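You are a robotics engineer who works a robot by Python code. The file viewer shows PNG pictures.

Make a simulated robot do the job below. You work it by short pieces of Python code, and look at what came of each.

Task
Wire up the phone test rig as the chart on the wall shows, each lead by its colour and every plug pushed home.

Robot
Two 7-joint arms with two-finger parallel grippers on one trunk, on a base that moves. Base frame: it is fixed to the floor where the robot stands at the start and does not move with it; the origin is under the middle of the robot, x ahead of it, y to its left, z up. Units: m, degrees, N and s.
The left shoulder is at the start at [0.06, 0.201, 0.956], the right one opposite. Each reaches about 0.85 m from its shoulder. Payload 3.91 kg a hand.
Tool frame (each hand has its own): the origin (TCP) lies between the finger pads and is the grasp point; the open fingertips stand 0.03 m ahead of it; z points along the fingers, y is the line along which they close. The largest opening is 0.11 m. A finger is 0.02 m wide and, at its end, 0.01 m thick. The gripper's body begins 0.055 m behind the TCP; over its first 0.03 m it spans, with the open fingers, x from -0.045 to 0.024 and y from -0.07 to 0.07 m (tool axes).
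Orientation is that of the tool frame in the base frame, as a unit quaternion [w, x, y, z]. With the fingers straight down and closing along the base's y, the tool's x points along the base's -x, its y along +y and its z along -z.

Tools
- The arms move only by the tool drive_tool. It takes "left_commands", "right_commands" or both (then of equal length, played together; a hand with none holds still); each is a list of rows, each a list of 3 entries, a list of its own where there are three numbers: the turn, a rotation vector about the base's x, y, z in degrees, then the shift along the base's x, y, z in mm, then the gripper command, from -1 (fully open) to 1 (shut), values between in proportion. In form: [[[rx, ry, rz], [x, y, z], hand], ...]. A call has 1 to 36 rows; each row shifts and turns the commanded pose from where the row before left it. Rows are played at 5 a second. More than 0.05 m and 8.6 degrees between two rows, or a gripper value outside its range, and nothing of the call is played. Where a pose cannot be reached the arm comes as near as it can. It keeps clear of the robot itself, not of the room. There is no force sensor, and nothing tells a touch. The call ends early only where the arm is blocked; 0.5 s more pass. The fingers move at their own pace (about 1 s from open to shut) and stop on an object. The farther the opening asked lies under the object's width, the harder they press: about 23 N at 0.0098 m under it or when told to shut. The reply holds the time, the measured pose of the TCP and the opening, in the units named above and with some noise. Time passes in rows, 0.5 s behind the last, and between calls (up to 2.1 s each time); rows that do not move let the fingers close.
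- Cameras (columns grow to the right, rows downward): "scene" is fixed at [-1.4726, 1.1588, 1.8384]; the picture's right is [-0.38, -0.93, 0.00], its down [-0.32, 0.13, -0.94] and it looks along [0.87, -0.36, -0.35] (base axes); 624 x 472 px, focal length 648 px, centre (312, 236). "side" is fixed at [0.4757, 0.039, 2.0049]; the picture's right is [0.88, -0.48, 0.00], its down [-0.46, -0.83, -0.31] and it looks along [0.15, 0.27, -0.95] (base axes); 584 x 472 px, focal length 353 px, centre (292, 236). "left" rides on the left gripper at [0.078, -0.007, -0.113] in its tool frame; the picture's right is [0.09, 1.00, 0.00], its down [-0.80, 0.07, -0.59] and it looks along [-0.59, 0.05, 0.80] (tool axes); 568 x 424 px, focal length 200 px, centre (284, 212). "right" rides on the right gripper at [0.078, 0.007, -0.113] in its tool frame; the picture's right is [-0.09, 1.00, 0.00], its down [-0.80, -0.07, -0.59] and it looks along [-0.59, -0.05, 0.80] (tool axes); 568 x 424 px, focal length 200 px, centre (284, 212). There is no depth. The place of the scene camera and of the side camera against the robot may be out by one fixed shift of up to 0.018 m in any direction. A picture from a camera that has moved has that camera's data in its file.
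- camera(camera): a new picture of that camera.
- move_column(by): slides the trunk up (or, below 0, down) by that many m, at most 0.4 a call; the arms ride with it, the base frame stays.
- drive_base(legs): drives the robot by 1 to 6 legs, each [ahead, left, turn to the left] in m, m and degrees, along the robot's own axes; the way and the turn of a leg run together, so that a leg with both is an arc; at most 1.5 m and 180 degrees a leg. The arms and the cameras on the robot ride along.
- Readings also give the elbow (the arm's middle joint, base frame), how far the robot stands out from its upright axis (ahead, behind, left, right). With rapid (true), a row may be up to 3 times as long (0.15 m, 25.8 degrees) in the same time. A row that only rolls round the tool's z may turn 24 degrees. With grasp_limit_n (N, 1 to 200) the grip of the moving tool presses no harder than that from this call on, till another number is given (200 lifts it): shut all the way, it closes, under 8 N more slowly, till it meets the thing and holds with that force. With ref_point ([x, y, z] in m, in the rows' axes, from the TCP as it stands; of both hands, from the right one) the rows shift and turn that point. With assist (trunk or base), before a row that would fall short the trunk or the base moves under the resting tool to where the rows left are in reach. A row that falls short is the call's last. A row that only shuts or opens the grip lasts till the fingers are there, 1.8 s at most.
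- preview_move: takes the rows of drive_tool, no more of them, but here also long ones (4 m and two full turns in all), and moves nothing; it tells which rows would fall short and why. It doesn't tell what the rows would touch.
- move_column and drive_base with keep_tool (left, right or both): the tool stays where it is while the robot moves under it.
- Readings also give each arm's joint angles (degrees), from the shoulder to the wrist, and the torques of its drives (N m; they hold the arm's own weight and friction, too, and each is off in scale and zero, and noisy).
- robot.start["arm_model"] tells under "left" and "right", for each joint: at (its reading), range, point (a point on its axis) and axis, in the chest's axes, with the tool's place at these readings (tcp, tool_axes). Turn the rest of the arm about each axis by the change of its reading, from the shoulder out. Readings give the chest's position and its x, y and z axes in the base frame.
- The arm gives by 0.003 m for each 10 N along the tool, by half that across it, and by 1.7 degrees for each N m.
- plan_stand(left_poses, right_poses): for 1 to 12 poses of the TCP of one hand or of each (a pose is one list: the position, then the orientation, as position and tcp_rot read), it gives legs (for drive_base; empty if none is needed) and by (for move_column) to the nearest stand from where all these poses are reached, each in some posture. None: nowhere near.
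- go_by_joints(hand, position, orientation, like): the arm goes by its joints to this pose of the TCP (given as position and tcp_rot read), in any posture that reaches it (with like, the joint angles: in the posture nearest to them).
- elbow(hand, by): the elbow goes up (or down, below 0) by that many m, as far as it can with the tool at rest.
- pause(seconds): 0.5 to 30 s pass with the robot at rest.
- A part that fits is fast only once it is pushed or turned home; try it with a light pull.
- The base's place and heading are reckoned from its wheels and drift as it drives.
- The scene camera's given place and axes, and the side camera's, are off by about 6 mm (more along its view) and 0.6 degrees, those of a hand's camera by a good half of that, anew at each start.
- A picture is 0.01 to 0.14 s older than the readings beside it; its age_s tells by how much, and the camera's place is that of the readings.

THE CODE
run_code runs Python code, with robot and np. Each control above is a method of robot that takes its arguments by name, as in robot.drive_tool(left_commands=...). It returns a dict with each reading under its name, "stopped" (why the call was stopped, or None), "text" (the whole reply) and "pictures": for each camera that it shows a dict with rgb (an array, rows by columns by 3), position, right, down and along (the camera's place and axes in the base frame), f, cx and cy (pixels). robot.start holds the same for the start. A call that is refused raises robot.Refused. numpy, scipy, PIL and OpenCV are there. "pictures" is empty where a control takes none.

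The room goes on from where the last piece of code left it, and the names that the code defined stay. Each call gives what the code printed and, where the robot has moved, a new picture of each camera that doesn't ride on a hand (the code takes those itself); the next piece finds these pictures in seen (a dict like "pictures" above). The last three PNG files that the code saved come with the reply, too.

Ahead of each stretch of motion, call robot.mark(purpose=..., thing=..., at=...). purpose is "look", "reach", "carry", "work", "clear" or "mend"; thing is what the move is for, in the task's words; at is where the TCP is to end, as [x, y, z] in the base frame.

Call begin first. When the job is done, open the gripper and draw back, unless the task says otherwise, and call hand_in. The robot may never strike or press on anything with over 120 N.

Request:
begin()

```text
The code runs in /workdir/runs/start0.
t: 0.0
left_position: [0.3422, 0.4637, 1.0226]
left_tcp_rot: [-0.001, -0.001, 1.0, 0.0]
left_opening: 0.1099
left_joint angles: [20.3, 1.5, -8.6, 87.6, -17.4, 81.3, -27.7]
left_joint torques: [-2.46, -8.24, 1.63, -6.58, -0.15, -0.03, 0.08]
left_elbow: [0.0665, 0.321, 1.2713]
right_position: [0.4134, -0.1645, 0.994]
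right_tcp_rot: [0.0, 0.0, 1.0, 0.0]
right_opening: 0.11
right_joint angles: [-14.4, 14.0, 4.8, 97.4, -20.7, 76.3, 25.5]
right_joint torques: [-2.57, -11.08, 2.65, -6.23, 0.05, -0.1, -0.07]
right_elbow: [0.1404, -0.2981, 1.2729]
trunk travel left (down, up): [-0.4, 0.19]
robot x, y, heading: [0.0005, -0.0012, -0.1]
stands out: [0.464, 0.287, 0.534, 0.365]
chest position: [0.0011, 0.0005, 0.9588]
chest axes: [[1.0, 0.0, -0.0006], [0.0, 1.0, -0.0003], [0.0006, 0.0003, 1.0]]
at 0 s; pictures: scene, side
```

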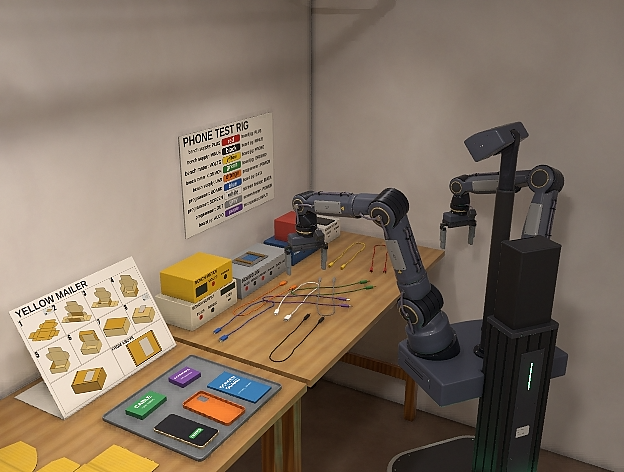

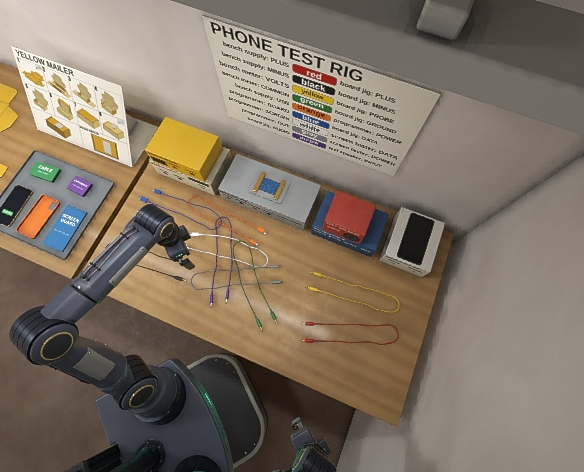

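```python
from PIL import Image
import cv2
print(robot.start.keys())
print(robot.start['arm_model'])
def save(pic,name,scale=1,crop=None):
    im=Image.fromarray(pic['rgb'].astype('uint8'))
    if crop: im=im.crop(crop)
    if scale!=1: im=im.resize((int(im.width*scale),int(im.height*scale)),Image.LANCZOS)
    im.save(name)
P=robot.start['pictures']
for k in P: print(k,{a:b for a,b in P[k].items() if a!='rgb'})
save(P['side'],'a.png',4,(180,0,460,200))
l=robot.camera(camera='left'); r=robot.camera(camera='right')
print(l.keys())
save(l['pictures']['left'],'b.png',2)
save(r['pictures']['right'],'c.png',2)
```

```text
dict_keys(['stopped', 'text', 't', 'left_position', 'left_tcp_rot', 'left_opening', 'left_joint angles', 'left_joint torques', 'left_elbow', 'right_position', 'right_tcp_rot', 'right_opening', 'right_joint angles', 'right_joint torques', 'right_elbow', 'trunk travel left (down, up)', 'robot x, y, heading', 'stands out', 'chest position', 'chest axes', 'pictures', 'arm_model'])
{'left': {'at': [20.34, 1.54, -8.61, 87.63, -17.45, 81.25, -27.71], 'range': [[-129.0, 129.0], [-84.0, 118.0], [-147.0, 147.0], [2.0, 152.0], [-164.0, 164.0], [-115.0, 115.0], [-172.0, 172.0]], 'point': [[0.0595, 0.146, -0.1531], [0.0594, 0.2012, -0.0019], [0.0619, 0.2368, 0.093], [0.0677, 0.3199, 0.3145], [0.1551, 0.3658, 0.2993], [0.3408, 0.4633, 0.2672], [0.3408, 0.4633, 0.1972]], 'axis': [[-0.0006, 0.3427, 0.9395], [-0.3474, 0.8809, -0.3215], [-0.0247, -0.3513, -0.9359], [-0.4838, 0.8235, -0.2964], [-0.8751, -0.4597, 0.1514], [-0.465, 0.8853, 0.0001], [-0.0006, -0.0004, 1.0]], 'slides': [False, False, False, False, False, False, False], 'tcp': [0.3409, 0.4634, 0.0622], 'tool_axes': [[-1.0, 0.0, -0.0006], [0.0, 1.0, 0.0004], [0.0006, 0.0004, -1.0]]}, 'right': {'at': [-14.42, 14.04,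 4.84, 97.43, -20.66, 76.34, 25.49], 'range': [[-129.0, 129.0], [-84.0, 118.0], [-147.0, 147.0], [2.0, 152.0], [-164.0, 164.0], [-115.0, 115.0], [-172.0, 172.0]], 'point': [[0.0595, -0.1464, -0.1532], [0.0594, -0.2017, -0.002], [0.0832, -0.2297, 0.0925], [0.1386, -0.295, 0.3131], [0.2262, -0.2532, 0.2895], [0.4123, -0.1645, 0.2396], [0.4124, -0.1644, 0.1696]], 'axis': [[0.0006, 0.3431, -0.9393], [-0.2493, 0.9097, 0.3322], [0.2344, -0.2761, 0.9321], [-0.3276, 0.8803, 0.3432], [0.8773, 0.4183, -0.2354], [-0.4303, 0.9027, 0.0002], [0.0005, 0.0005, -1.0]], 'slides': [False, False, False, False, False, False, False], 'tcp': [0.4124, -0.1644, 0.0346], 'tool_axes': [[-1.0, 0.0, -0.0005], [0.0, 1.0, 0.0005], [0.0005, 0.0005, -1.0]]}}
scene {'position': array([-1.4726,  1.1588,  1.8384]), 'right': array([-0.3795, -0.9252,  0.    ]), 'down': array([-0.3212,  0.1318, -0.9378]), 'along': array([ 0.8676, -0.3559, -0.3472]), 'f': 648.4, 'cx': 312.0, 'cy': 236.0, 'age_s': 0.095}
right {'position': array([ 0.3372, -0.1571,  1.1074]), 'right': array([8.790e-02, 9.961e-01, 6.000e-04]), 'down': array([ 0.8007, -0.0709,  0.5948]), 'along': array([ 0.5926, -0.0517, -0.8038]), 'f': 199.9, 'cx': 284.0, 'cy': 212.0, 'age_s': 0.03}
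left {'position': array([0.2631, 0.4566, 1.1345]), 'right': array([-8.90e-02,  9.96e-01,  8.00e-04]), 'down': array([0.8012, 0.071 , 0.5941]), 'along': array([ 0.5917,  0.0535, -0.8043]), 'f': 199.9, 'cx': 284.0, 'cy': 212.0, 'age_s': 0.025}
side {'position': array([0.4757, 0.039 , 2.0049]), 'right': array([ 0.8753, -0.4835,  0.    ]), 'down': array([-0.4592, -0.8312, -0.3133]), 'along': array([ 0.1515,  0.2743, -0.9496]), 'f': 353.1, 'cx': 292.0, 'cy': 236.0, 'age_s': 0.072}
dict_keys(['stopped', 'text', 'taken', 'pictures'])
at 0 s; pictures: a.png, b.png, c.png
```

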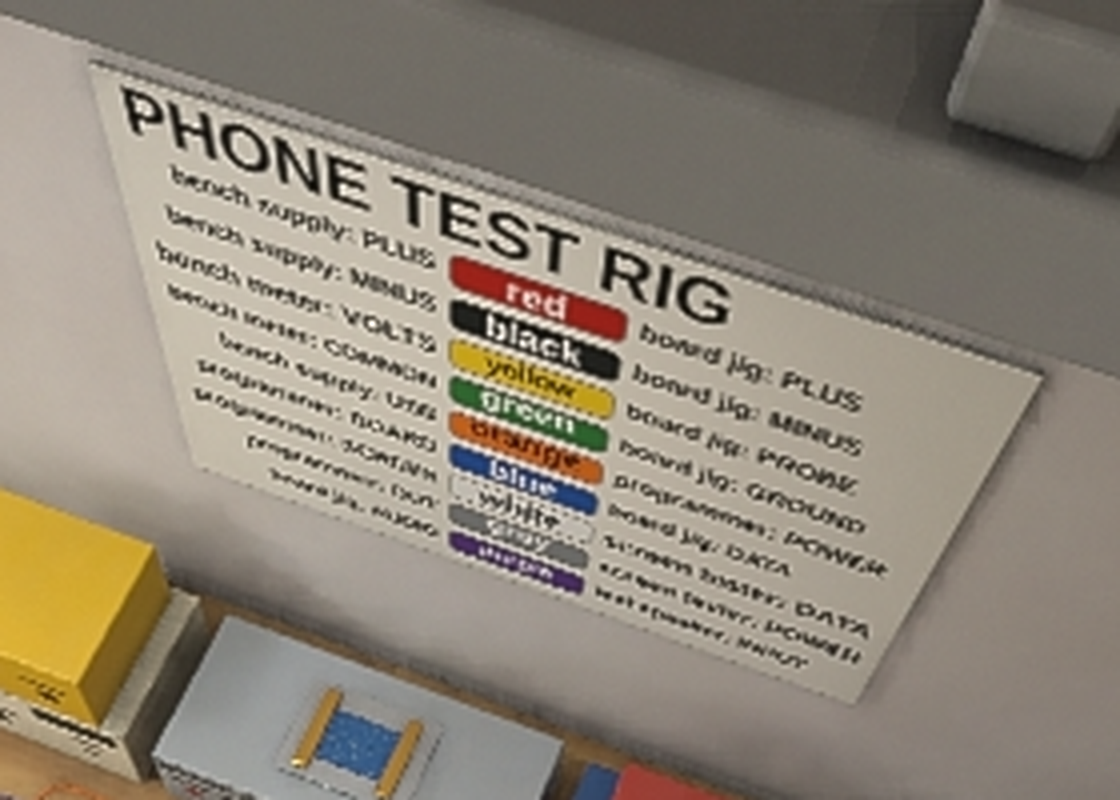

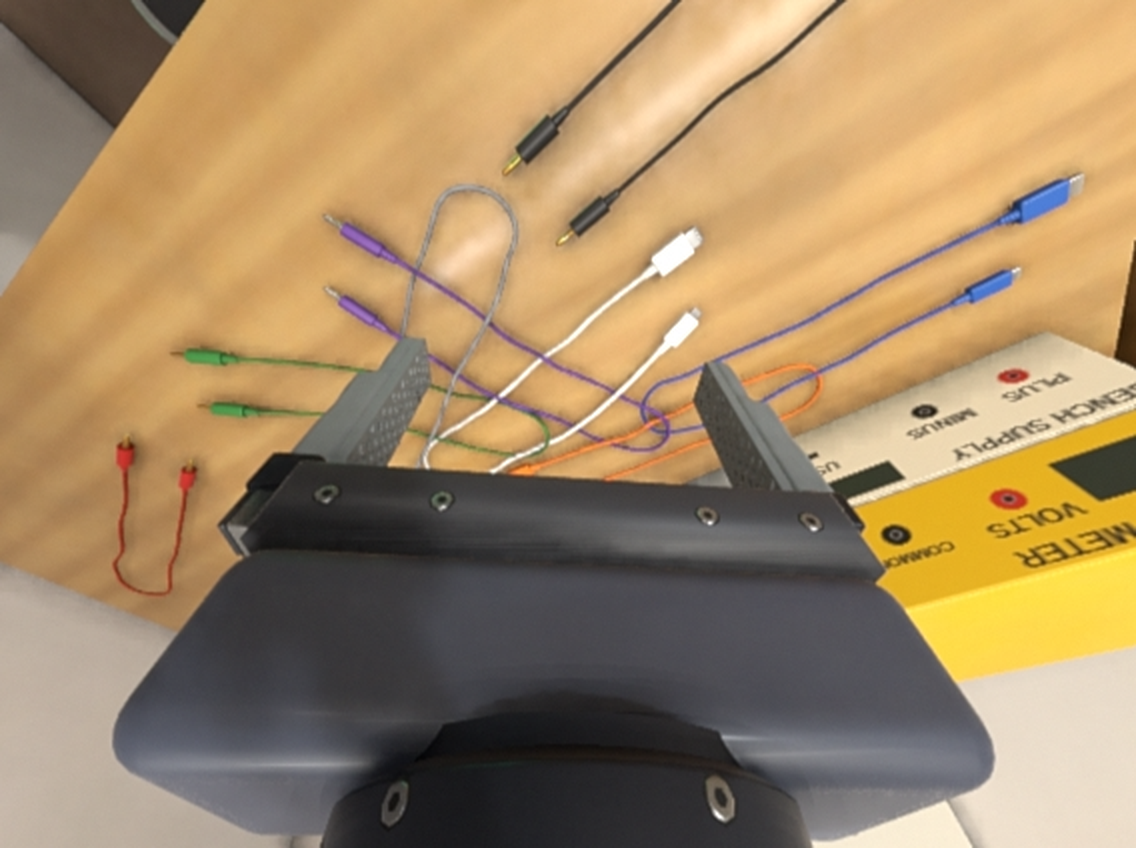

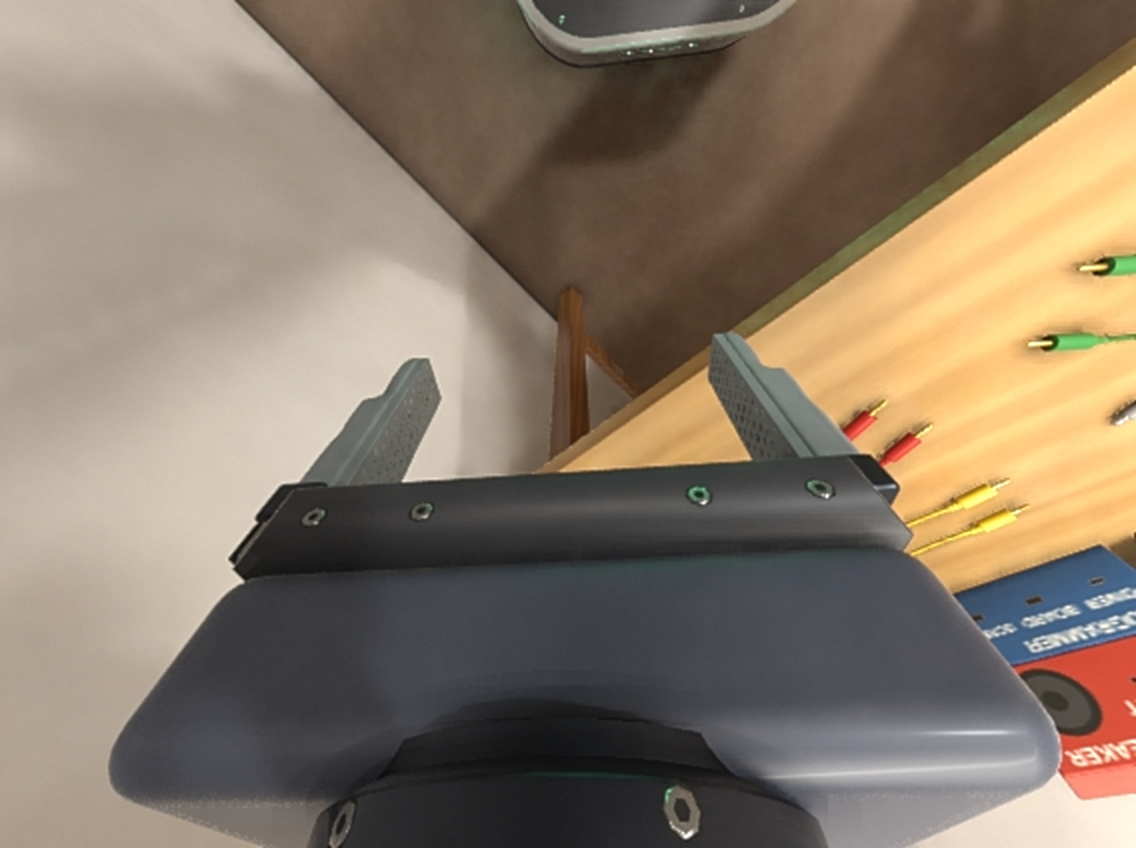

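```python
def cam(name,n=1):
    ps=[robot.camera(camera=name)['pictures'][name] for i in range(n)]
    p=dict(ps[-1]); p['rgb']=np.mean([q['rgb'].astype(float) for q in ps],0)
    for k in ['position','right','down','along']:
        p[k]=np.mean([q[k] for q in ps],0)
    return p
S0=cam('side',8); C0=cam('scene',8); L0=cam('left',6); R0=cam('right',6)
save(C0,'a.png',7,(170,105,290,245))
save(C0,'b.png',4.5,(150,190,450,390))
save(S0,'c.png',4,(110,100,460,430))
```

```text
at 0 s; pictures: a.png, b.png, c.png
```

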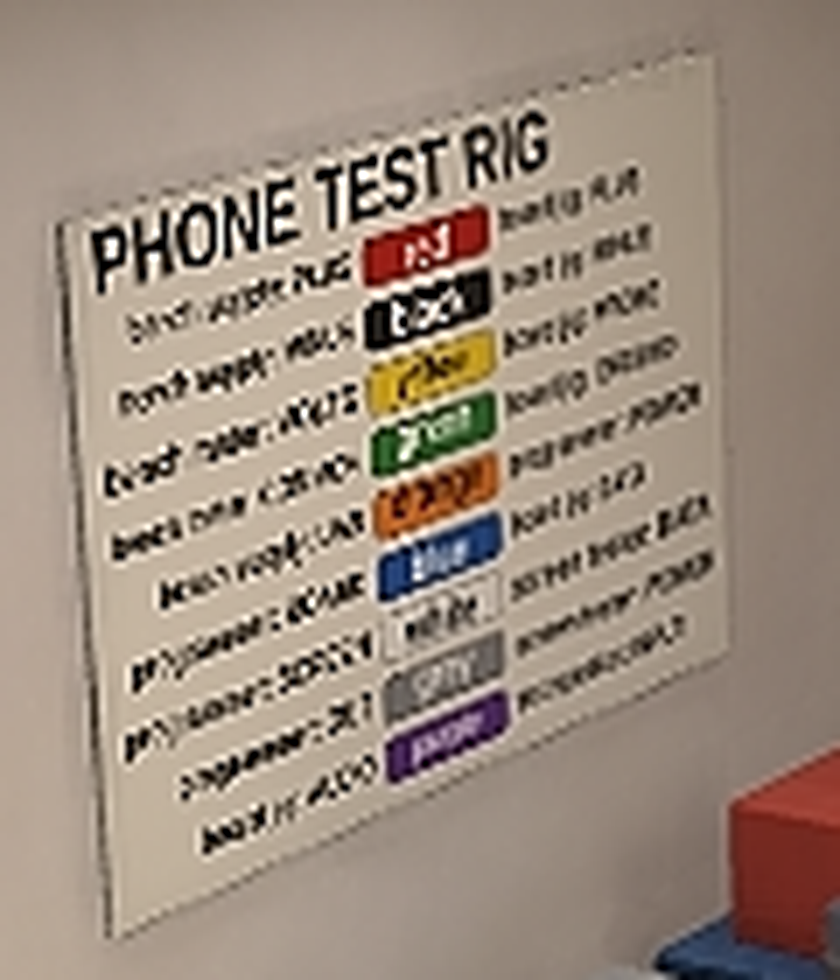

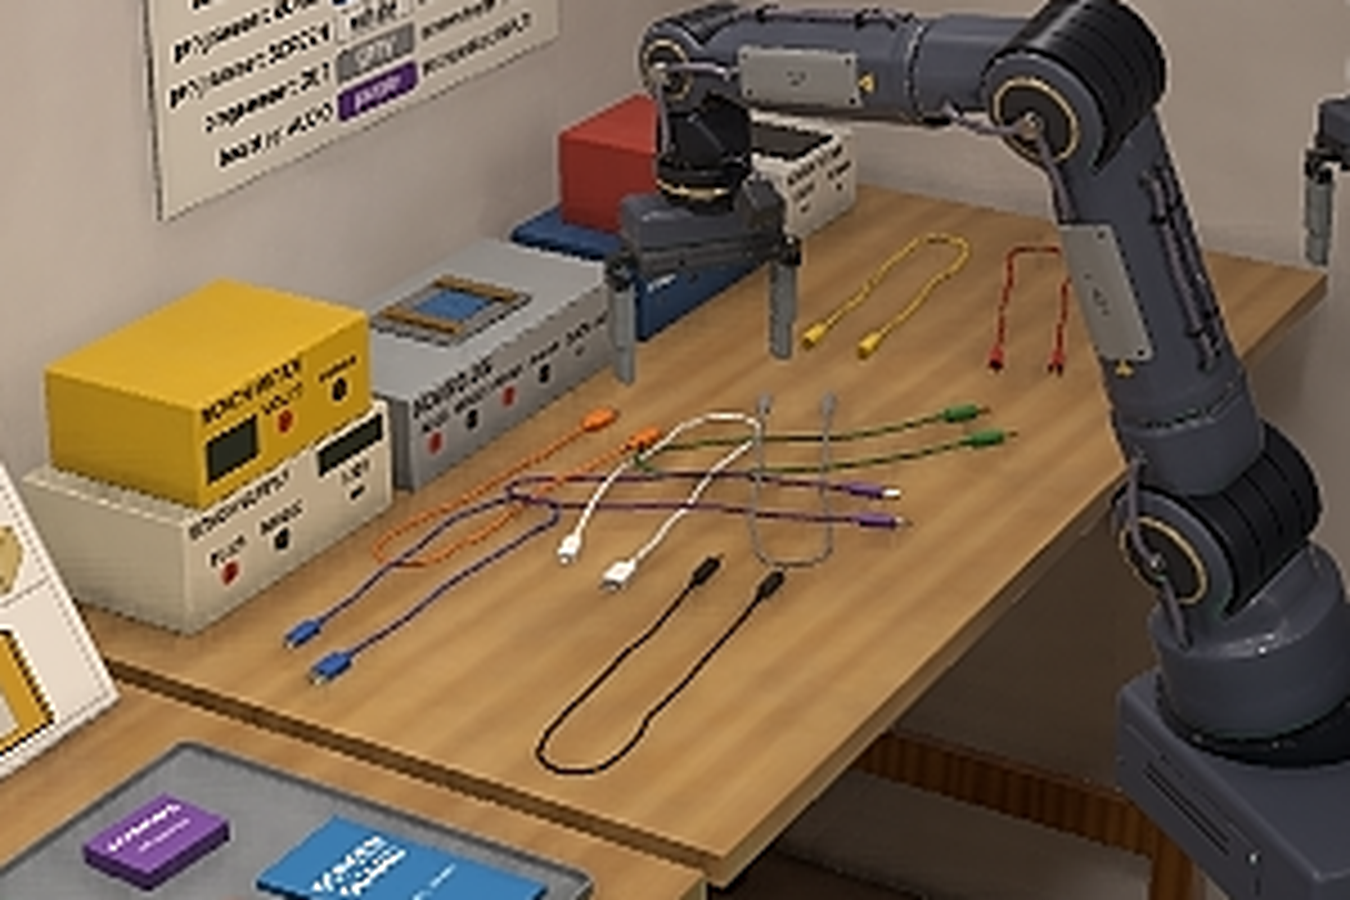

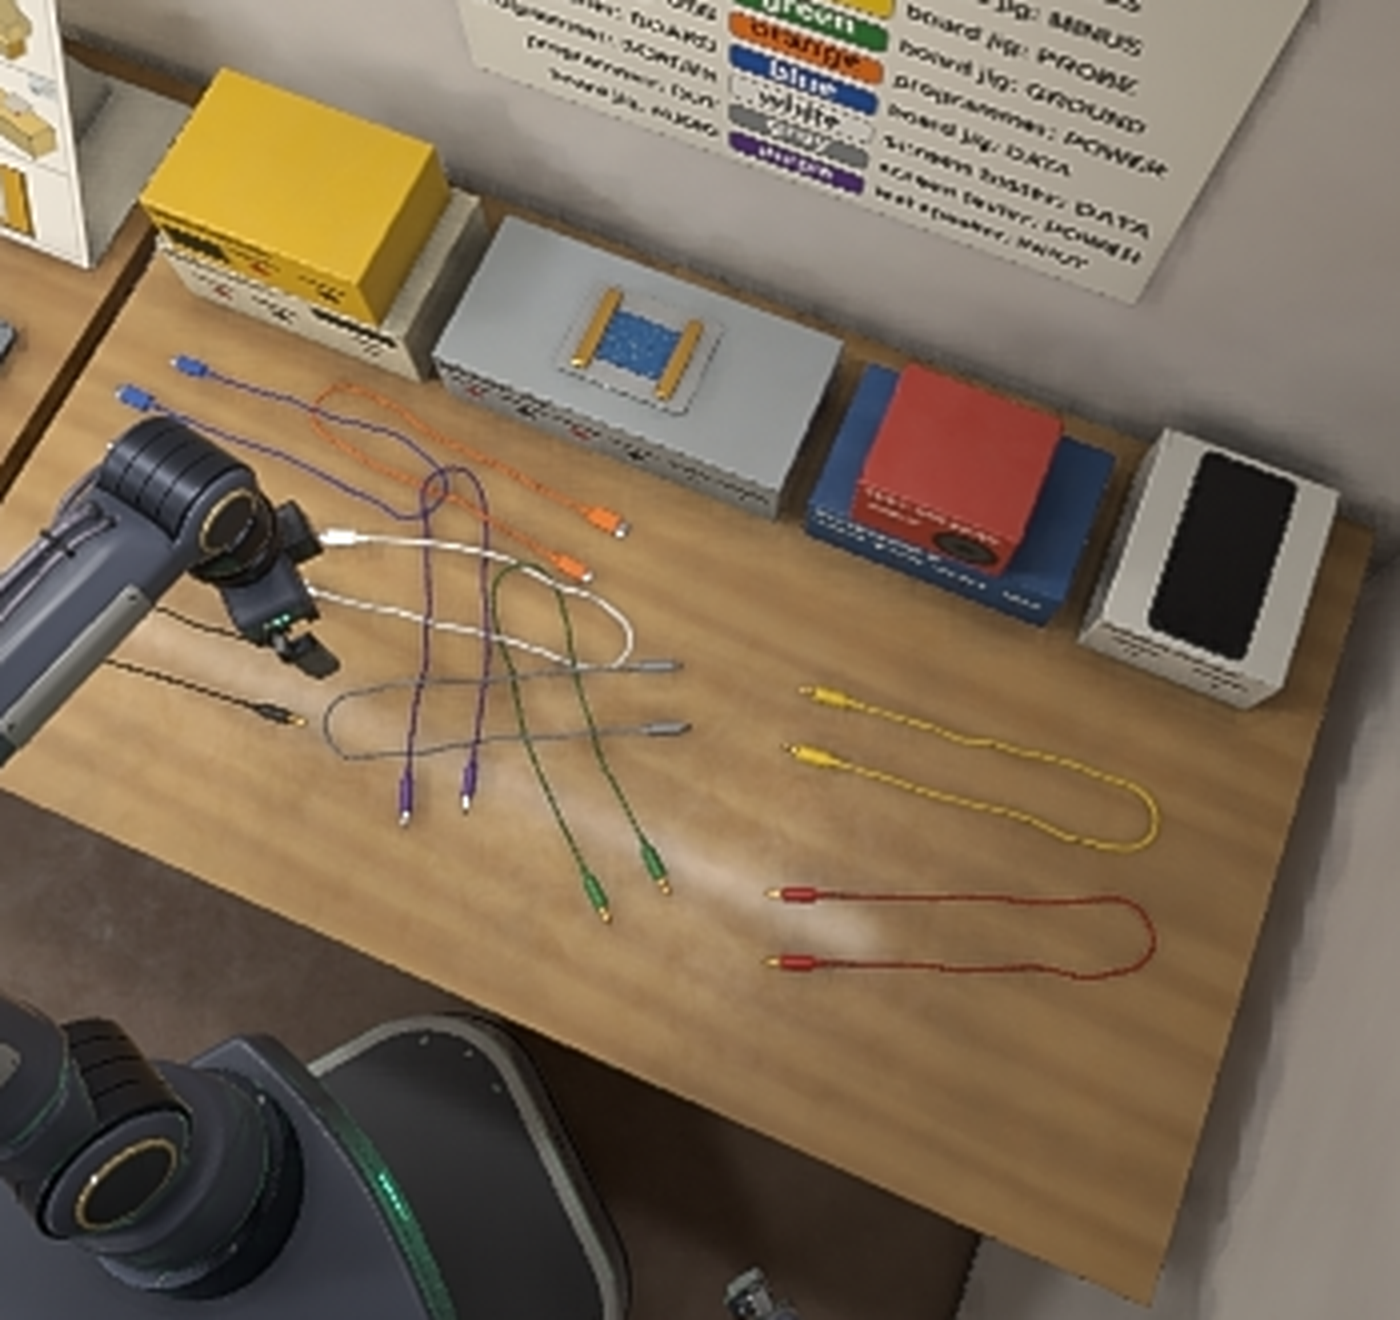

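```python
import time
from scipy.spatial.transform import Rotation as Rot
np.set_printoptions(precision=4,suppress=True,linewidth=160)
def ray(p,u,v):
    d=p['along']+p['right']*(u-p['cx'])/p['f']+p['down']*(v-p['cy'])/p['f']
    return np.array(p['position']),d/np.linalg.norm(d)
def proj(p,X):
    d=np.array(X)-p['position']; z=d@p['along']
    return np.stack([p['cx']+p['f']*(d@p['right'])/z,p['cy']+p['f']*(d@p['down'])/z],-1)
def tri(obs):
    A=np.zeros((3,3));b=np.zeros(3)
    for p,u,v in obs:
        o,d=ray(p,u,v);M=np.eye(3)-np.outer(d,d);A+=M;b+=M@o
    X=np.linalg.solve(A,b)
    return X,[np.round(proj(p,X)-[u,v],1) for p,u,v in obs]
def onz(p,u,v,z):
    o,d=ray(p,u,v);return o+d*(z-o[2])/d[2]
s=lambda u,v:(S0,110+u/4,100+v/4)
c=lambda u,v:(C0,150+u/4.5,190+v/4.5)
l=lambda u,v:(L0,u/2,v/2)
r=lambda u,v:(R0,u/2,v/2)
for n,o in dict(blueA=[s(135,398),c(330,666),l(1041,200)],blueC=[s(190,367),c(303,632),l(991,286)],
  purp1=[s(406,797),c(878,521),l(362,241)],purp2=[s(469,779),c(868,490),l(358,311)],
  gr1=[s(595,891),c(985,438),l(205,357),r(1118,266)],gr2=[s(654,862),c(962,413),l(228,410),r(1072,342)],
  red1=[s(797,963),c(1057,358),l(125,456),r(859,425)],red2=[s(797,895),c(996,357),l(187,479),r(903,448)],
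  y1=[s(815,757),c(870,344),r(976,495)],y2=[s(830,696),c(816,334),r(998,520)],
  plus=[s(224,291),c(231,573),l(1013,376)],minus=[s(284,315),c(282,540),l(923,411)],volts=[s(260,267),c(286,421),l(1008,499)],com=[s(329,296),c(340,389),l(896,535)],
  tcorner=[s(1150,1303),c(1326,273)],jigTL=[s(434,355),c(392,402)],metTR=[s(363,284),c(367,313)],metTL=[s(141,199),c(194,406)],metBL=[s(223,70),c(47,371)]).items():
    print(n,*tri(o))
```

```text
blueA [0.2668 0.7451 0.8537] [array([ 0.8, -0.2]), array([-1.3, -1.3]), array([-1.1, -5.7])]
blueC [0.3196 0.7499 0.8546] [array([ 0.3, -0.1]), array([-1.2, -1.4]), array([-2.4, -4. ])]
purp1 [0.3292 0.3109 0.8451] [array([ 1. , -0.6]), array([-3.6,  0.9]), array([-11.5,  -6.4])]
purp2 [0.3793 0.2979 0.8466] [array([ 0.8, -0.1]), array([-4. ,  0.8]), array([-10.5,  -4.6])]
gr1 [0.4304 0.1696 0.849 ] [array([ 1. , -0.7]), array([-3.6,  0.1]), array([-10.6,  -2.2]), array([-4.1, -4. ])]
gr2 [0.48   0.1677 0.8517] [array([ 0.3, -0.7]), array([-4. , -0.3]), array([-10.5,  -1.7]), array([-6.4, -3.4])]
red1 [0.5421 0.0469 0.8528] [array([ 0.1, -1.4]), array([-4. ,  0.5]), array([-12.7,  -1.3]), array([-5.5, -1.6])]
red2 [0.5682 0.0916 0.8524] [array([ 0.2, -1.3]), array([-3.9,  0.1]), array([-11. ,  -1.2]), array([-4.8, -2.5])]
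y1 [0.6268 0.1735 0.8599] [array([-1.1,  1.4]), array([-1.7, -1.2]), array([-3.4, -0.9])]
y2 [0.6621 0.2096 0.8614] [array([-1. ,  1.8]), array([-1.9, -1.2]), array([-3. , -0.7])]
plus [0.3757 0.7866 0.8804] [array([-0. ,  0.6]), array([-1.2, -1.2]), array([-2. , -1.9])]
minus [0.4119 0.7404 0.8799] [array([-0.5,  0.5]), array([-1.2, -1. ]), array([-2.8, -1.2])]
volts [0.4166 0.7316 0.9699] [array([-0.3,  1.2]), array([-1.2, -0.7]), array([-1.6,  0.1])]
com [0.4545 0.6815 0.9704] [array([-0.9,  0.8]), array([-1.2, -0.5]), array([-3.3,  0.3])]
tcorner [ 0.6445 -0.2979  0.8425] [array([0.3, 3.2]), array([-2. ,  0.2])]
jigTL [0.5133 0.6209 0.9225] [array([-0. , -0.6]), array([0.5, 0.3])]
metTR [0.4853 0.6492 1.0138] [array([0.1, 1. ]), array([-0.8, -0.4])]
metTL [0.3617 0.8051 1.0158] [array([0.1, 0.6]), array([-0.5, -0.3])]
metBL [0.4661 0.8876 1.0141] [array([0.1, 0.9]), array([-0.7, -0.5])]
at 0 s; pictures: none, as the robot has not moved
```

```python
HB=np.radians(38.4)
def Rz(a): return np.array([[np.cos(a),-np.sin(a),0],[np.sin(a),np.cos(a),0],[0,0,1]])
RB=Rz(HB)
def toB(X): return np.array(X)@RB
def toW(X): return np.array(X)@RB.T
from PIL import ImageDraw
def ortho(p,z,xr=(0.25,1.0),yr=(-0.7,0.55),res=0.001,grid=0.1):
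    xs=np.arange(xr[1],xr[0],-res); ys=np.arange(yr[1],yr[0],-res)
    Y,X=np.meshgrid(ys,xs); W=toW(np.stack([X,Y,np.full_like(X,z)],-1))
    uv=proj(p,W).astype('float32')
    im=cv2.remap(p['rgb'].astype('float32'),uv[...,0]-0.5,uv[...,1]-0.5,cv2.INTER_CUBIC)
    im=Image.fromarray(np.clip(im,0,255).astype('uint8')); d=ImageDraw.Draw(im)
    if grid:
        for x in np.arange(np.ceil(xr[0]/grid)*grid,xr[1],grid):
            v=(xr[1]-x)/res; d.line([(0,v),(12,v)],fill=(0,255,255)); d.text((14,v-5),'%.3f'%x,fill=(0,255,255))
            for y in np.arange(np.ceil(yr[0]/grid)*grid,yr[1],grid):
                u=(yr[1]-y)/res; d.line([(u-3,v),(u+3,v)],fill=(0,255,255)); d.line([(u,v-3),(u,v+3)],fill=(0,255,255))
        for y in np.arange(np.ceil(yr[0]/grid)*grid,yr[1],grid):
            u=(yr[1]-y)/res; d.line([(u,0),(u,12)],fill=(0,255,255)); d.text((u-12,14),'%.3f'%y,fill=(0,255,255))
    return im
ortho(S0,0.85).save('a.png')
ortho(L0,0.85,xr=(0.35,0.8),yr=(-0.1,0.5),res=0.0005).save('b.png')
for i in range(4):
    q=robot.camera(camera='left'); p=q['pictures']['left']; print(p['position'],p['along'],p['age_s'])
print(q['text'],q['taken'])
save(L0,'c.png',5,(130,140,440,300))
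```

```text
[0.2631 0.4566 1.1345] [ 0.5917  0.0535 -0.8043] 0.025
[0.2631 0.4566 1.1345] [ 0.5917  0.0535 -0.8043] 0.025
[0.2631 0.4566 1.1345] [ 0.5917  0.0535 -0.8043] 0.025
[0.2631 0.4566 1.1345] [ 0.5917  0.0535 -0.8043] 0.025
taken
at 0 s; pictures: a.png, b.png, c.png
```

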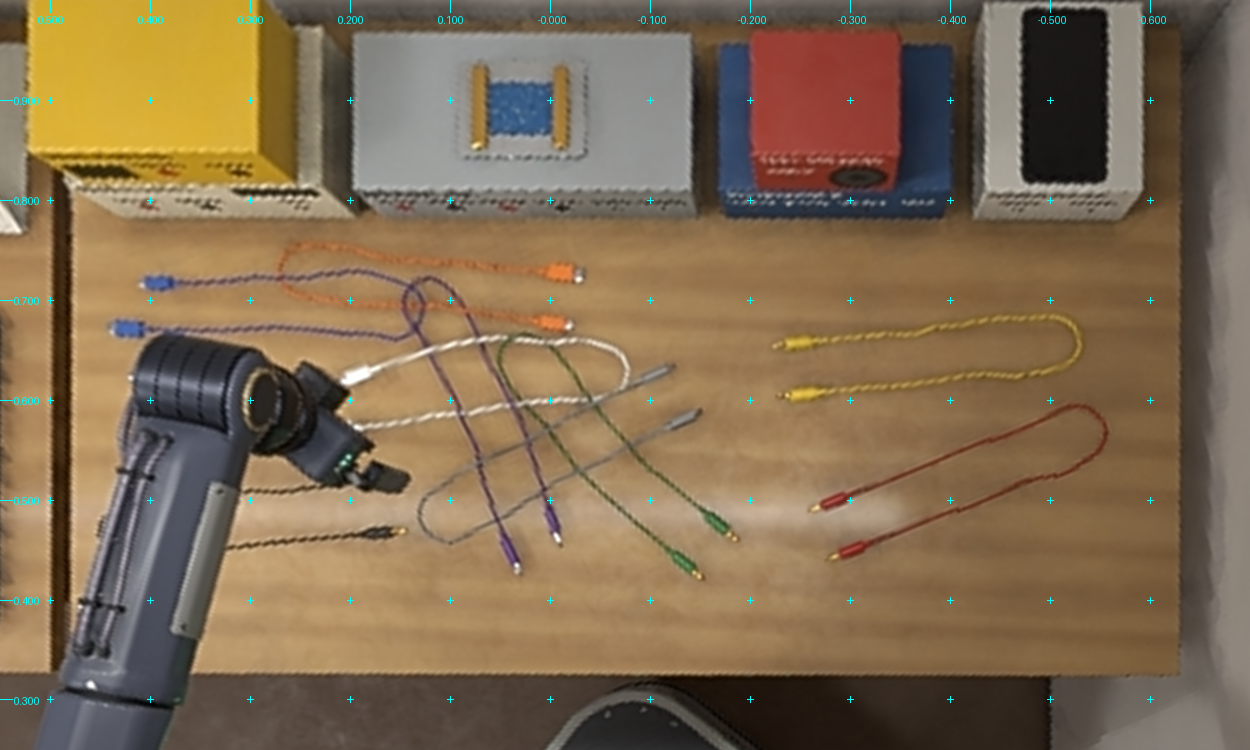

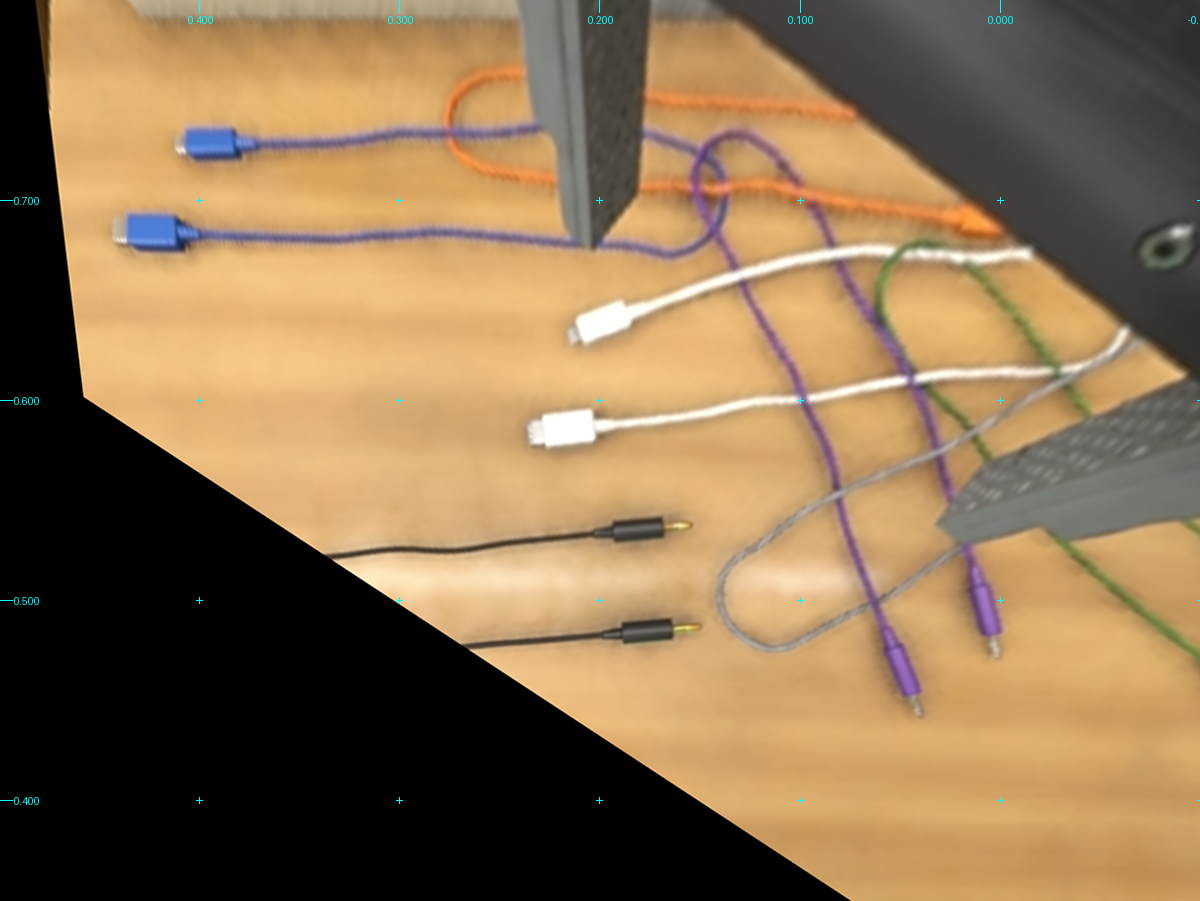

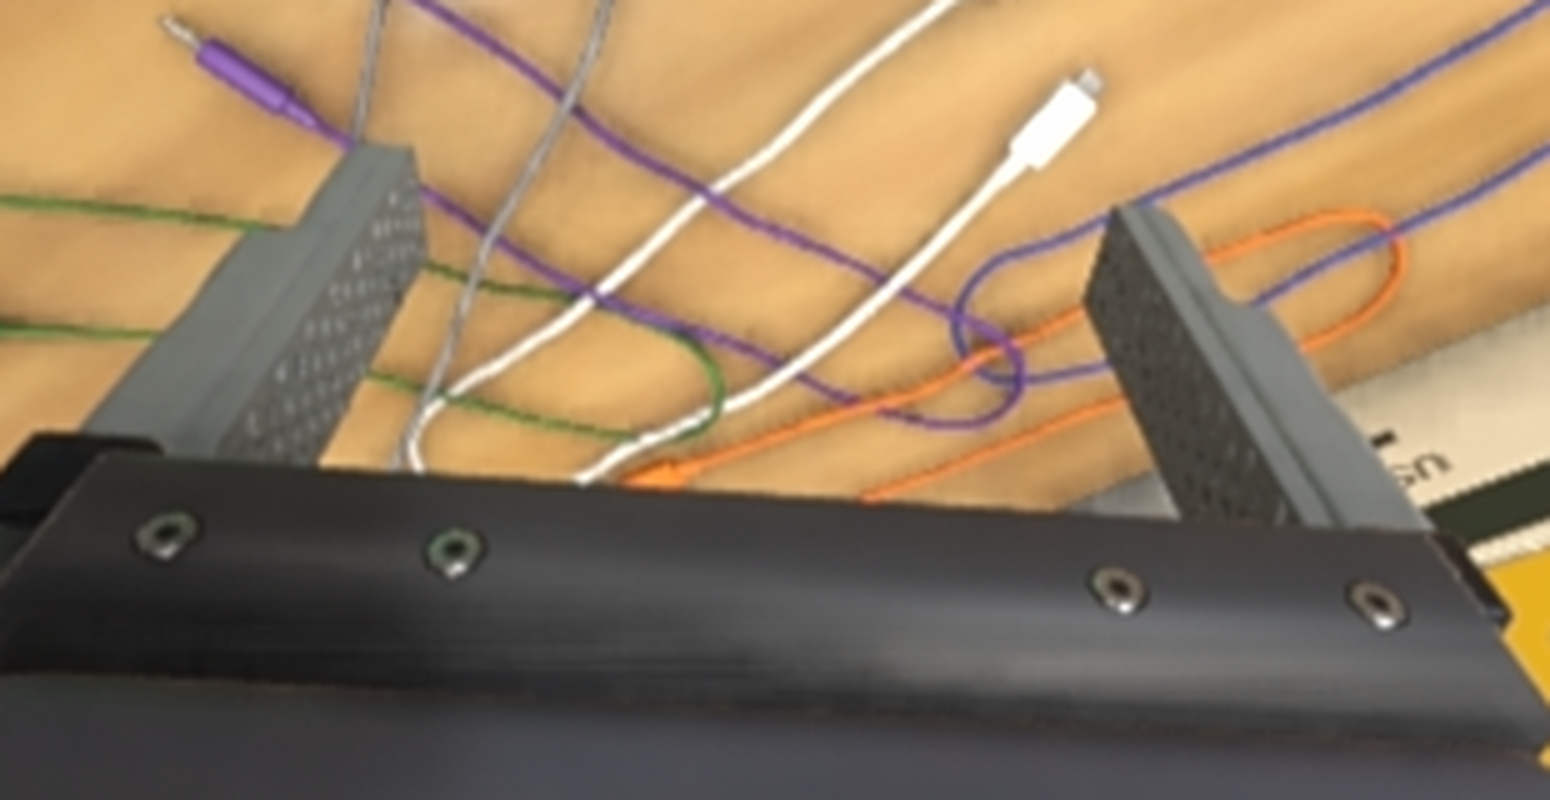

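```python
from scipy.optimize import least_squares
AM=robot.start['arm_model']
def rv(a): return Rot.from_rotvec(a).as_matrix()
def q2R(q): return Rot.from_quat([q[1],q[2],q[3],q[0]]).as_matrix()
def R2q(R):
    x,y,z,w=Rot.from_matrix(R).as_quat(); return [w,x,y,z]
def rod(a,t):
    K=np.array([[0,-a[2],a[1]],[a[2],0,-a[0]],[-a[1],a[0],0]]); return np.eye(3)+np.sin(t)*K+(1-np.cos(t))*K@K
AMn={h:dict(at=np.array(m['at']),pt=np.array(m['point']),ax=np.array(m['axis'])/np.linalg.norm(m['axis'],axis=1)[:,None],rg=np.array(m['range']),tcp=np.array(m['tcp']),R=Rot.from_matrix(np.array(m['tool_axes']).T).as_matrix()) for h,m in AM.items()}
def fk(h,q):
    m=AMn[h];R=np.eye(3);t=np.zeros(3);pts=[];axs=[]
    for i in range(7):
        pts.append(R@m['pt'][i]+t);axs.append(R@m['ax'][i])
        Ri=rod(m['ax'][i],np.radians(q[i]-m['at'][i])); t=t+R@(m['pt'][i]-Ri@m['pt'][i]); R=R@Ri
    return R@m['tcp']+t,R@m['R'],np.array(pts),np.array(axs)
def ik(h,p,R,q0,it=60,null=0.3):
    m=AMn[h];q=np.array(q0,float);mid=m['rg'].mean(1);hw=(m['rg'][:,1]-m['rg'][:,0])/2
    for k in range(it):
        P,Q,pts,axs=fk(h,q); e=np.r_[p-P,0.3*Rot.from_matrix(R@Q.T).as_rotvec()]
        J=np.r_[np.cross(axs,P-pts).T,0.3*axs.T]
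        Jp=J.T@np.linalg.inv(J@J.T+1e-4*np.eye(6)); dq=Jp@e
        if k<it-8:
            g=-((q-mid)/hw)**5; dq+=null*(np.eye(7)-Jp@J)@g
        s_=np.abs(dq).max(); 
        if s_>0.25: dq*=0.25/s_
        q=np.clip(q+np.degrees(dq),m['rg'][:,0],m['rg'][:,1])
    P,Q,pts,axs=fk(h,q)
    err=np.linalg.norm(p-P)+0.3*np.linalg.norm(Rot.from_matrix(R@Q.T).as_rotvec())
    return q,err,np.min(hw-np.abs(q-mid)),pts
R0t=np.diag([-1.,1,-1])
def toolR(yaw,tilt,lean=0):
    # bench frame; plug points along yaw; fingers tilted towards the plug's tip
    return Rz(np.radians(yaw))@rod([1,0,0],np.radians(lean))@rod([0,1,0],-np.radians(tilt))@R0t
print(toolR(0,30))
picks=dict(blueC=(0.717,0.393,90),blueA=(0.672,0.423,90),orA=(0.728,-0.01,-95),orC=(0.677,-0.003,-98),whC=(0.625,0.195,110),whA=(0.572,0.21,95),bk1=(0.52,0.175,-85),bk2=(0.468,0.17,-87),
 pu1=(0.447,0.04,-158),pu2=(0.477,-0.003,-162),gn1=(0.438,-0.134,-130),gn2=(0.477,-0.168,-130),gy1=(0.627,-0.104,-70),gy2=(0.581,-0.133,-63),ye1=(0.657,-0.247,97),ye2=(0.606,-0.254,95),rd1=(0.498,-0.283,110),rd2=(0.45,-0.302,110))
socks={'S%.2f'%y:(0.76,y,0) for y in [0.383,0.22,0.04,-0.1,-0.24,-0.34,-0.5]}
def evalstand(bx,by,bz,tilt=25):
    for n,(x,y,yaw) in {**picks,**socks}.items():
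        z=0.88 if n[0]=='S' else 0.85
        out='%6s'%n
        for h in ['left','right']:
            R=toolR(yaw,tilt);p=np.array([x-bx,y-by,z-bz])-0.025*R[:,2]
            q0=AMn[h]['at'].copy()
            # continue from the start pose
            P0=AMn[h]['tcp']
            for a in np.linspace(0.2,1,5): q0,err,mg,pts=ik(h,P0+(p-P0)*a,toolR(yaw*a,tilt*a),q0,it=12 if a<1 else 40)
            out+=' | %s e%.3f m%3.0f %s'%(h[0],err,mg,np.round(q0).astype(int))
        print(out)
evalstand(0.08,-0.06,1.06)
```

```text
[[-0.866  0.     0.5  ]
 [ 0.     1.     0.   ]
 [-0.5    0.    -0.866]]
 blueC | l e0.000 m 44 [  3  65 -30  46 -19  61  84] | r e0.923 m  0 [-64 118  29   2 -24 115 -96]
 blueA | l e0.000 m 58 [  3  59 -32  60 -20  52  83] | r e0.905 m  0 [-68 118  30   2 -25 115 -91]
   orA | l e0.000 m 44 [  3  71  20  46 -15  67 -84] | r e0.358 m  0 [-23 114 -21   2 -21 115 114]
   orC | l e0.000 m 55 [  6  63  21  63 -16  59 -84] | r e0.093 m  0 [-30 103 -24   2 -13 109 127]
   whC | l e0.000 m 53 [-26  63 -41  74  -8  62 117] | r e0.000 m 23 [-28  91  29  25 -23  72 -71]
   whA | l e0.000 m 57 [-28  53 -37  94 -23  46 115] | r e0.000 m 38 [-26  80  28  54 -30  50 -43]
   bk1 | l e0.000 m 47 [ 31  35  17 105  -7  41 -97] | r e0.009 m  0 [-54 106 -21   2  -7 108 137]
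   bk2 | l e0.000 m 36 [  34   30   17  116   -5   36 -102] | r e0.000 m 23 [-67  93 -34  35  10  92 140]
   pu1 | l e0.000 m 49 [  18   51   36  103  -35   65 -116] | r e0.000 m  5 [-71  89 -66  73  55  93 167]
   pu2 | l e0.000 m 45 [  10   57   36   94  -35   70 -117] | r e0.000 m  8 [-66  88 -68  74  53  92 164]
   gn1 | l e0.000 m 51 [ -8  55  26 101 -22  44 -83] | r e0.000 m 42 [-70  76 -63 101  34  68 128]
   gn2 | l e0.000 m 56 [-10  62  28  89 -23  50 -82] | r e0.000 m 43 [-62  75 -63  96  30  67 126]
   gy1 | l e0.000 m 60 [ -6  58  18  85 -27  33 -35] | r e0.000 m 49 [-45  69 -31  74 -16  56 108]
   gy2 | l e0.000 m 57 [-13  55  15  95 -36  24 -12] | r e0.000 m 57 [-49  61 -32  92 -22  44 107]
   ye1 | l e0.398 m  0 [-36 118  -8   2 -32 115 113] | r e0.000 m 52 [ 23  57  29  69 -22  63 -92]
   ye2 | l e0.296 m  0 [-43 117  -6   2 -28 115 129] | r e0.000 m 60 [ 28  50  29  84 -21  55 -90]
   rd1 | l e0.000 m  6 [-53 101 -24  10   4 109 161] | r e0.000 m 50 [  38   40   32  102  -23   53 -105]
   rd2 | l e0.000 m 11 [-63  97 -37  24  20 103 161] | r e0.000 m 41 [  44   34   31  111  -21   50 -110]
 S0.38 | l e0.000 m 53 [ 21  53  -3  55  -7  42 -23] | r e1.117 m  0 [-32 118 -10   2 -45 115 -61]
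 S0.22 | l e0.000 m 68 [  4  50  -4  71 -22  33   5] | r e0.519 m  0 [-42 117   3   2 -33  96  29]
 S0.04 | l e0.000 m 60 [-13  58  -3  70 -36  36  34] | r e0.000 m 41 [-30  77  -1  43 -36  52  45]
S-0.10 | l e0.000 m 49 [-24  69   0  55 -39  47  45] | r e0.000 m 56 [-19  62  -3  65 -37  40  39]
S-0.24 | l e0.000 m  7 [-35  95   6   9 -38  69  41] | r e0.000 m 65 [ -5  53  -3  72 -33  34  23]
S-0.34 | l e0.504 m  0 [-44 117  10   2 -39  93  27] | r e0.000 m 68 [  7  50  -1  71 -27  34   8]
S-0.50 | l e1.185 m  0 [-45 118 -10   2 -61 115 -88] | r e0.000 m 53 [ 24  53   3  55 -14  42 -19]
at 0 s; pictures: none, as the robot has not moved
```

```python
ortho(S0,0.80,xr=(-0.1,0.5),yr=(-0.4,0.5)).save('a.png')
save(C0,'b.png',4,(370,260,600,472))
evalstand(0.13,-0.06,1.03)
```

```text
blueC | l e0.000 m 60 [ -1  54 -31  64 -23  55  86] | r e0.820 m  0 [-63 118  30   2 -25 115 -80]
 blueA | l e0.000 m 67 [  1  48 -32  74 -26  48  85] | r e0.809 m  0 [-67 118  31   2 -26 115 -76]
   orA | l e0.000 m 55 [  4  60  21  64 -15  60 -80] | r e0.000 m  3 [-33  96 -25   5 -12 105 124]
   orC | l e0.000 m 61 [  6  53  21  78 -15  54 -81] | r e0.000 m 25 [-46  84 -38  38   3  90 129]
   whC | l e0.000 m 52 [-32  55 -42  87 -12  59 120] | r e0.000 m 38 [-26  80  30  48 -25  62 -62]
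   whA | l e0.000 m 46 [-31  43 -35 106 -30  47 121] | r e0.000 m 45 [-27  73  30  67 -32  46 -34]
   bk1 | l e0.000 m 37 [  31   25   14  115   -1   40 -103] | r e0.000 m 19 [-66  91 -33  33   7  96 138]
   bk2 | l e0.000 m 27 [  32   19   12  125    2   38 -110] | r e0.000 m 24 [-76  87 -39  47  16  91 139]
   pu1 | l e0.000 m 38 [  17   41   36  114  -29   61 -116] | r e0.000 m  6 [-80  86 -68  83  55  94 166]
   pu2 | l e0.000 m 47 [  10   49   36  105  -30   66 -114] | r e0.000 m 10 [-75  85 -70  85  53  93 162]
   gn1 | l e0.000 m 42 [-12  48  26 110 -17  40 -80] | r e0.000 m 42 [-79  72 -66 110  34  69 128]
   gn2 | l e0.000 m 53 [-13  54  28  99 -20  46 -78] | r e0.000 m 45 [-71  70 -66 107  29  67 125]
   gy1 | l e0.000 m 56 [ -8  49  18  96 -27  29 -29] | r e0.000 m 57 [-52  61 -33  86 -16  54 110]
   gy2 | l e0.000 m 47 [-17  47  15 105 -38  22  -4] | r e0.000 m 50 [-55  54 -33 102 -23  45 111]
   ye1 | l e0.267 m  0 [-43 114  -6   2 -28 115 130] | r e0.000 m 56 [ 26  47  28  83 -19  59 -91]
   ye2 | l e0.019 m  0 [-48 102 -12   2 -17 112 141] | r e0.000 m 56 [ 29  40  27  96 -16  52 -91]
   rd1 | l e0.000 m 15 [-67  92 -43  35  24 100 156] | r e0.000 m 39 [  39   29   29  113  -15   51 -110]
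   rd2 | l e0.000 m 14 [-74  91 -46  40  30 100 158] | r e0.000 m 32 [  42   22   25  120  -11   49 -118]
 S0.38 | l e0.000 m 67 [ 21  42  -4  69  -7  38 -24] | r e0.971 m  0 [-42 118  -6   2 -42 115 -38]
 S0.22 | l e0.000 m 68 [  3  40  -5  84 -25  30   8] | r e0.295 m  0 [-45 109   3   2 -34  88  39]
 S0.04 | l e0.000 m 69 [-15  48  -3  83 -41  35  40] | r e0.000 m 52 [-34  66  -2  59 -38  49  53]
S-0.10 | l e0.000 m 58 [-27  60   1  69 -44  45  53] | r e0.000 m 65 [-23  53  -4  78 -39  38  45]
S-0.24 | l e0.000 m 38 [-37  78   5  40 -41  60  54] | r e0.000 m 67 [ -8  44  -4  85 -35  31  28]
S-0.34 | l e0.288 m  0 [-47 109  11   2 -41  87  38] | r e0.000 m 68 [  5  40  -2  84 -28  31  10]
S-0.50 | l e1.048 m  0 [-55 118  -4   2 -58 115 -64] | r e0.000 m 68 [ 24  42   1  70 -13  38 -20]
at 0 s; pictures: a.png, b.png
```

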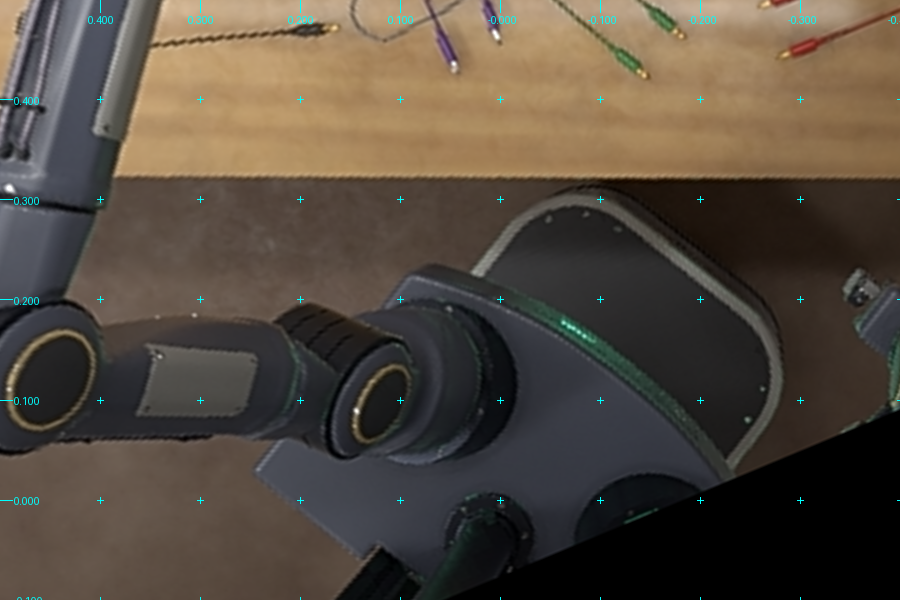

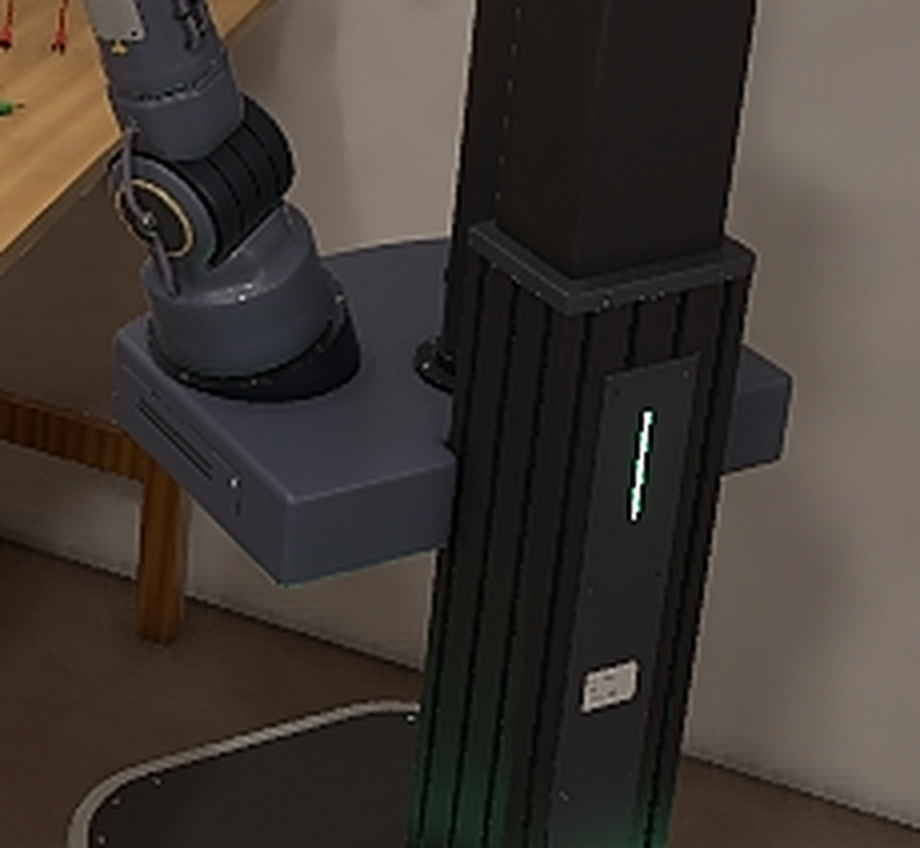

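```python
evalstand(0.10,-0.07,0.96)
```

```text
blueC | l e0.000 m 47 [  1  54 -28  50 -22  68  81] | r e0.881 m  0 [-63 118  29   2 -22 115 -82]
 blueA | l e0.000 m 54 [  2  46 -28  62 -25  61  80] | r e0.870 m  0 [-67 118  29   2 -23 115 -78]
   orA | l e0.000 m 42 [  0  59  19  51 -12  73 -81] | r e0.273 m  0 [-28 105 -20   2 -21 115 114]
   orC | l e0.000 m 48 [  3  51  20  67 -11  67 -82] | r e0.033 m  0 [-35  93 -25   2 -12 115 126]
   whC | l e0.000 m 44 [-29  49 -38  77 -16  71 118] | r e0.000 m 25 [-32  82  29  27 -21  78 -66]
   whA | l e0.000 m 53 [-26  35 -26  96 -35  62 118] | r e0.000 m 47 [-31  71  29  54 -27  59 -39]
   bk1 | l e0.000 m 46 [  23   19   10  106    3   55 -101] | r e0.041 m  0 [-56 100 -20   2  -8 115 136]
   bk2 | l e0.000 m 36 [  21   12    4  116    5   53 -107] | r e0.000 m 11 [-69  86 -35  31   9 104 140]
   pu1 | l e0.000 m 41 [  16   35   38  105  -22   74 -121] | r e0.000 m  2 [-76  81 -72  73  51 103 170]
   pu2 | l e0.000 m 37 [   8   43   38   96  -24   78 -119] | r e0.000 m  6 [-71  80 -74  75  49 102 166]
   gn1 | l e0.000 m 49 [-12  40  28 103 -11  54 -84] | r e0.000 m 34 [-79  66 -71 101  26  81 131]
   gn2 | l e0.000 m 57 [-14  48  29  92 -14  58 -82] | r e0.000 m 36 [-71  65 -70  97  22  79 128]
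   gy1 | l e0.000 m 64 [ -8  44  20  88 -21  42 -35] | r e0.000 m 48 [-50  57 -30  75 -19  67 107]
   gy2 | l e0.000 m 55 [-14  41  20  97 -28  35 -15] | r e0.000 m 56 [-52  47 -27  92 -27  59 108]
   ye1 | l e0.346 m  0 [-41 113  -5   2 -32 115 121] | r e0.000 m 46 [ 18  45  26  73 -14  69 -90]
   ye2 | l e0.164 m  0 [-46 105  -5   2 -28 115 131] | r e0.000 m 53 [ 22  36  25  87 -11  62 -90]
   rd1 | l e0.000 m  4 [-61  88 -37  24  15 111 157] | r e0.000 m 48 [  28   23   24  104   -7   63 -110]
   rd2 | l e0.000 m  7 [-69  87 -43  32  23 108 158] | r e0.000 m 39 [  28   15   16  113   -3   61 -119]
 S0.38 | l e0.000 m 53 [ 19  43  -4  55  -7  52 -23] | r e1.108 m  0 [-37 118  -9   2 -43 115 -54]
 S0.22 | l e0.000 m 70 [  3  39  -2  72 -22  44   3] | r e0.610 m  0 [-46 113   1   2 -35 112  23]
 S0.04 | l e0.000 m 68 [-14  46   1  71 -35  47  31] | r e0.000 m 40 [-34  68  -1  42 -33  62  43]
S-0.10 | l e0.000 m 56 [-26  58   4  58 -39  56  43] | r e0.000 m 63 [-23  52  -1  65 -34  50  37]
S-0.24 | l e0.000 m 19 [-37  80   6  21 -38  73  43] | r e0.000 m 70 [ -9  43  -1  74 -31  45  22]
S-0.34 | l e0.467 m  0 [-47 108  10   2 -41 100  26] | r e0.000 m 70 [  2  39  -1  72 -25  44   7]
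S-0.50 | l e1.175 m  0 [-48 118  -8   2 -61 115 -84] | r e0.000 m 56 [ 19  41   0  58 -12  51 -18]
at 0 s; pictures: none, as the robot has not moved
```

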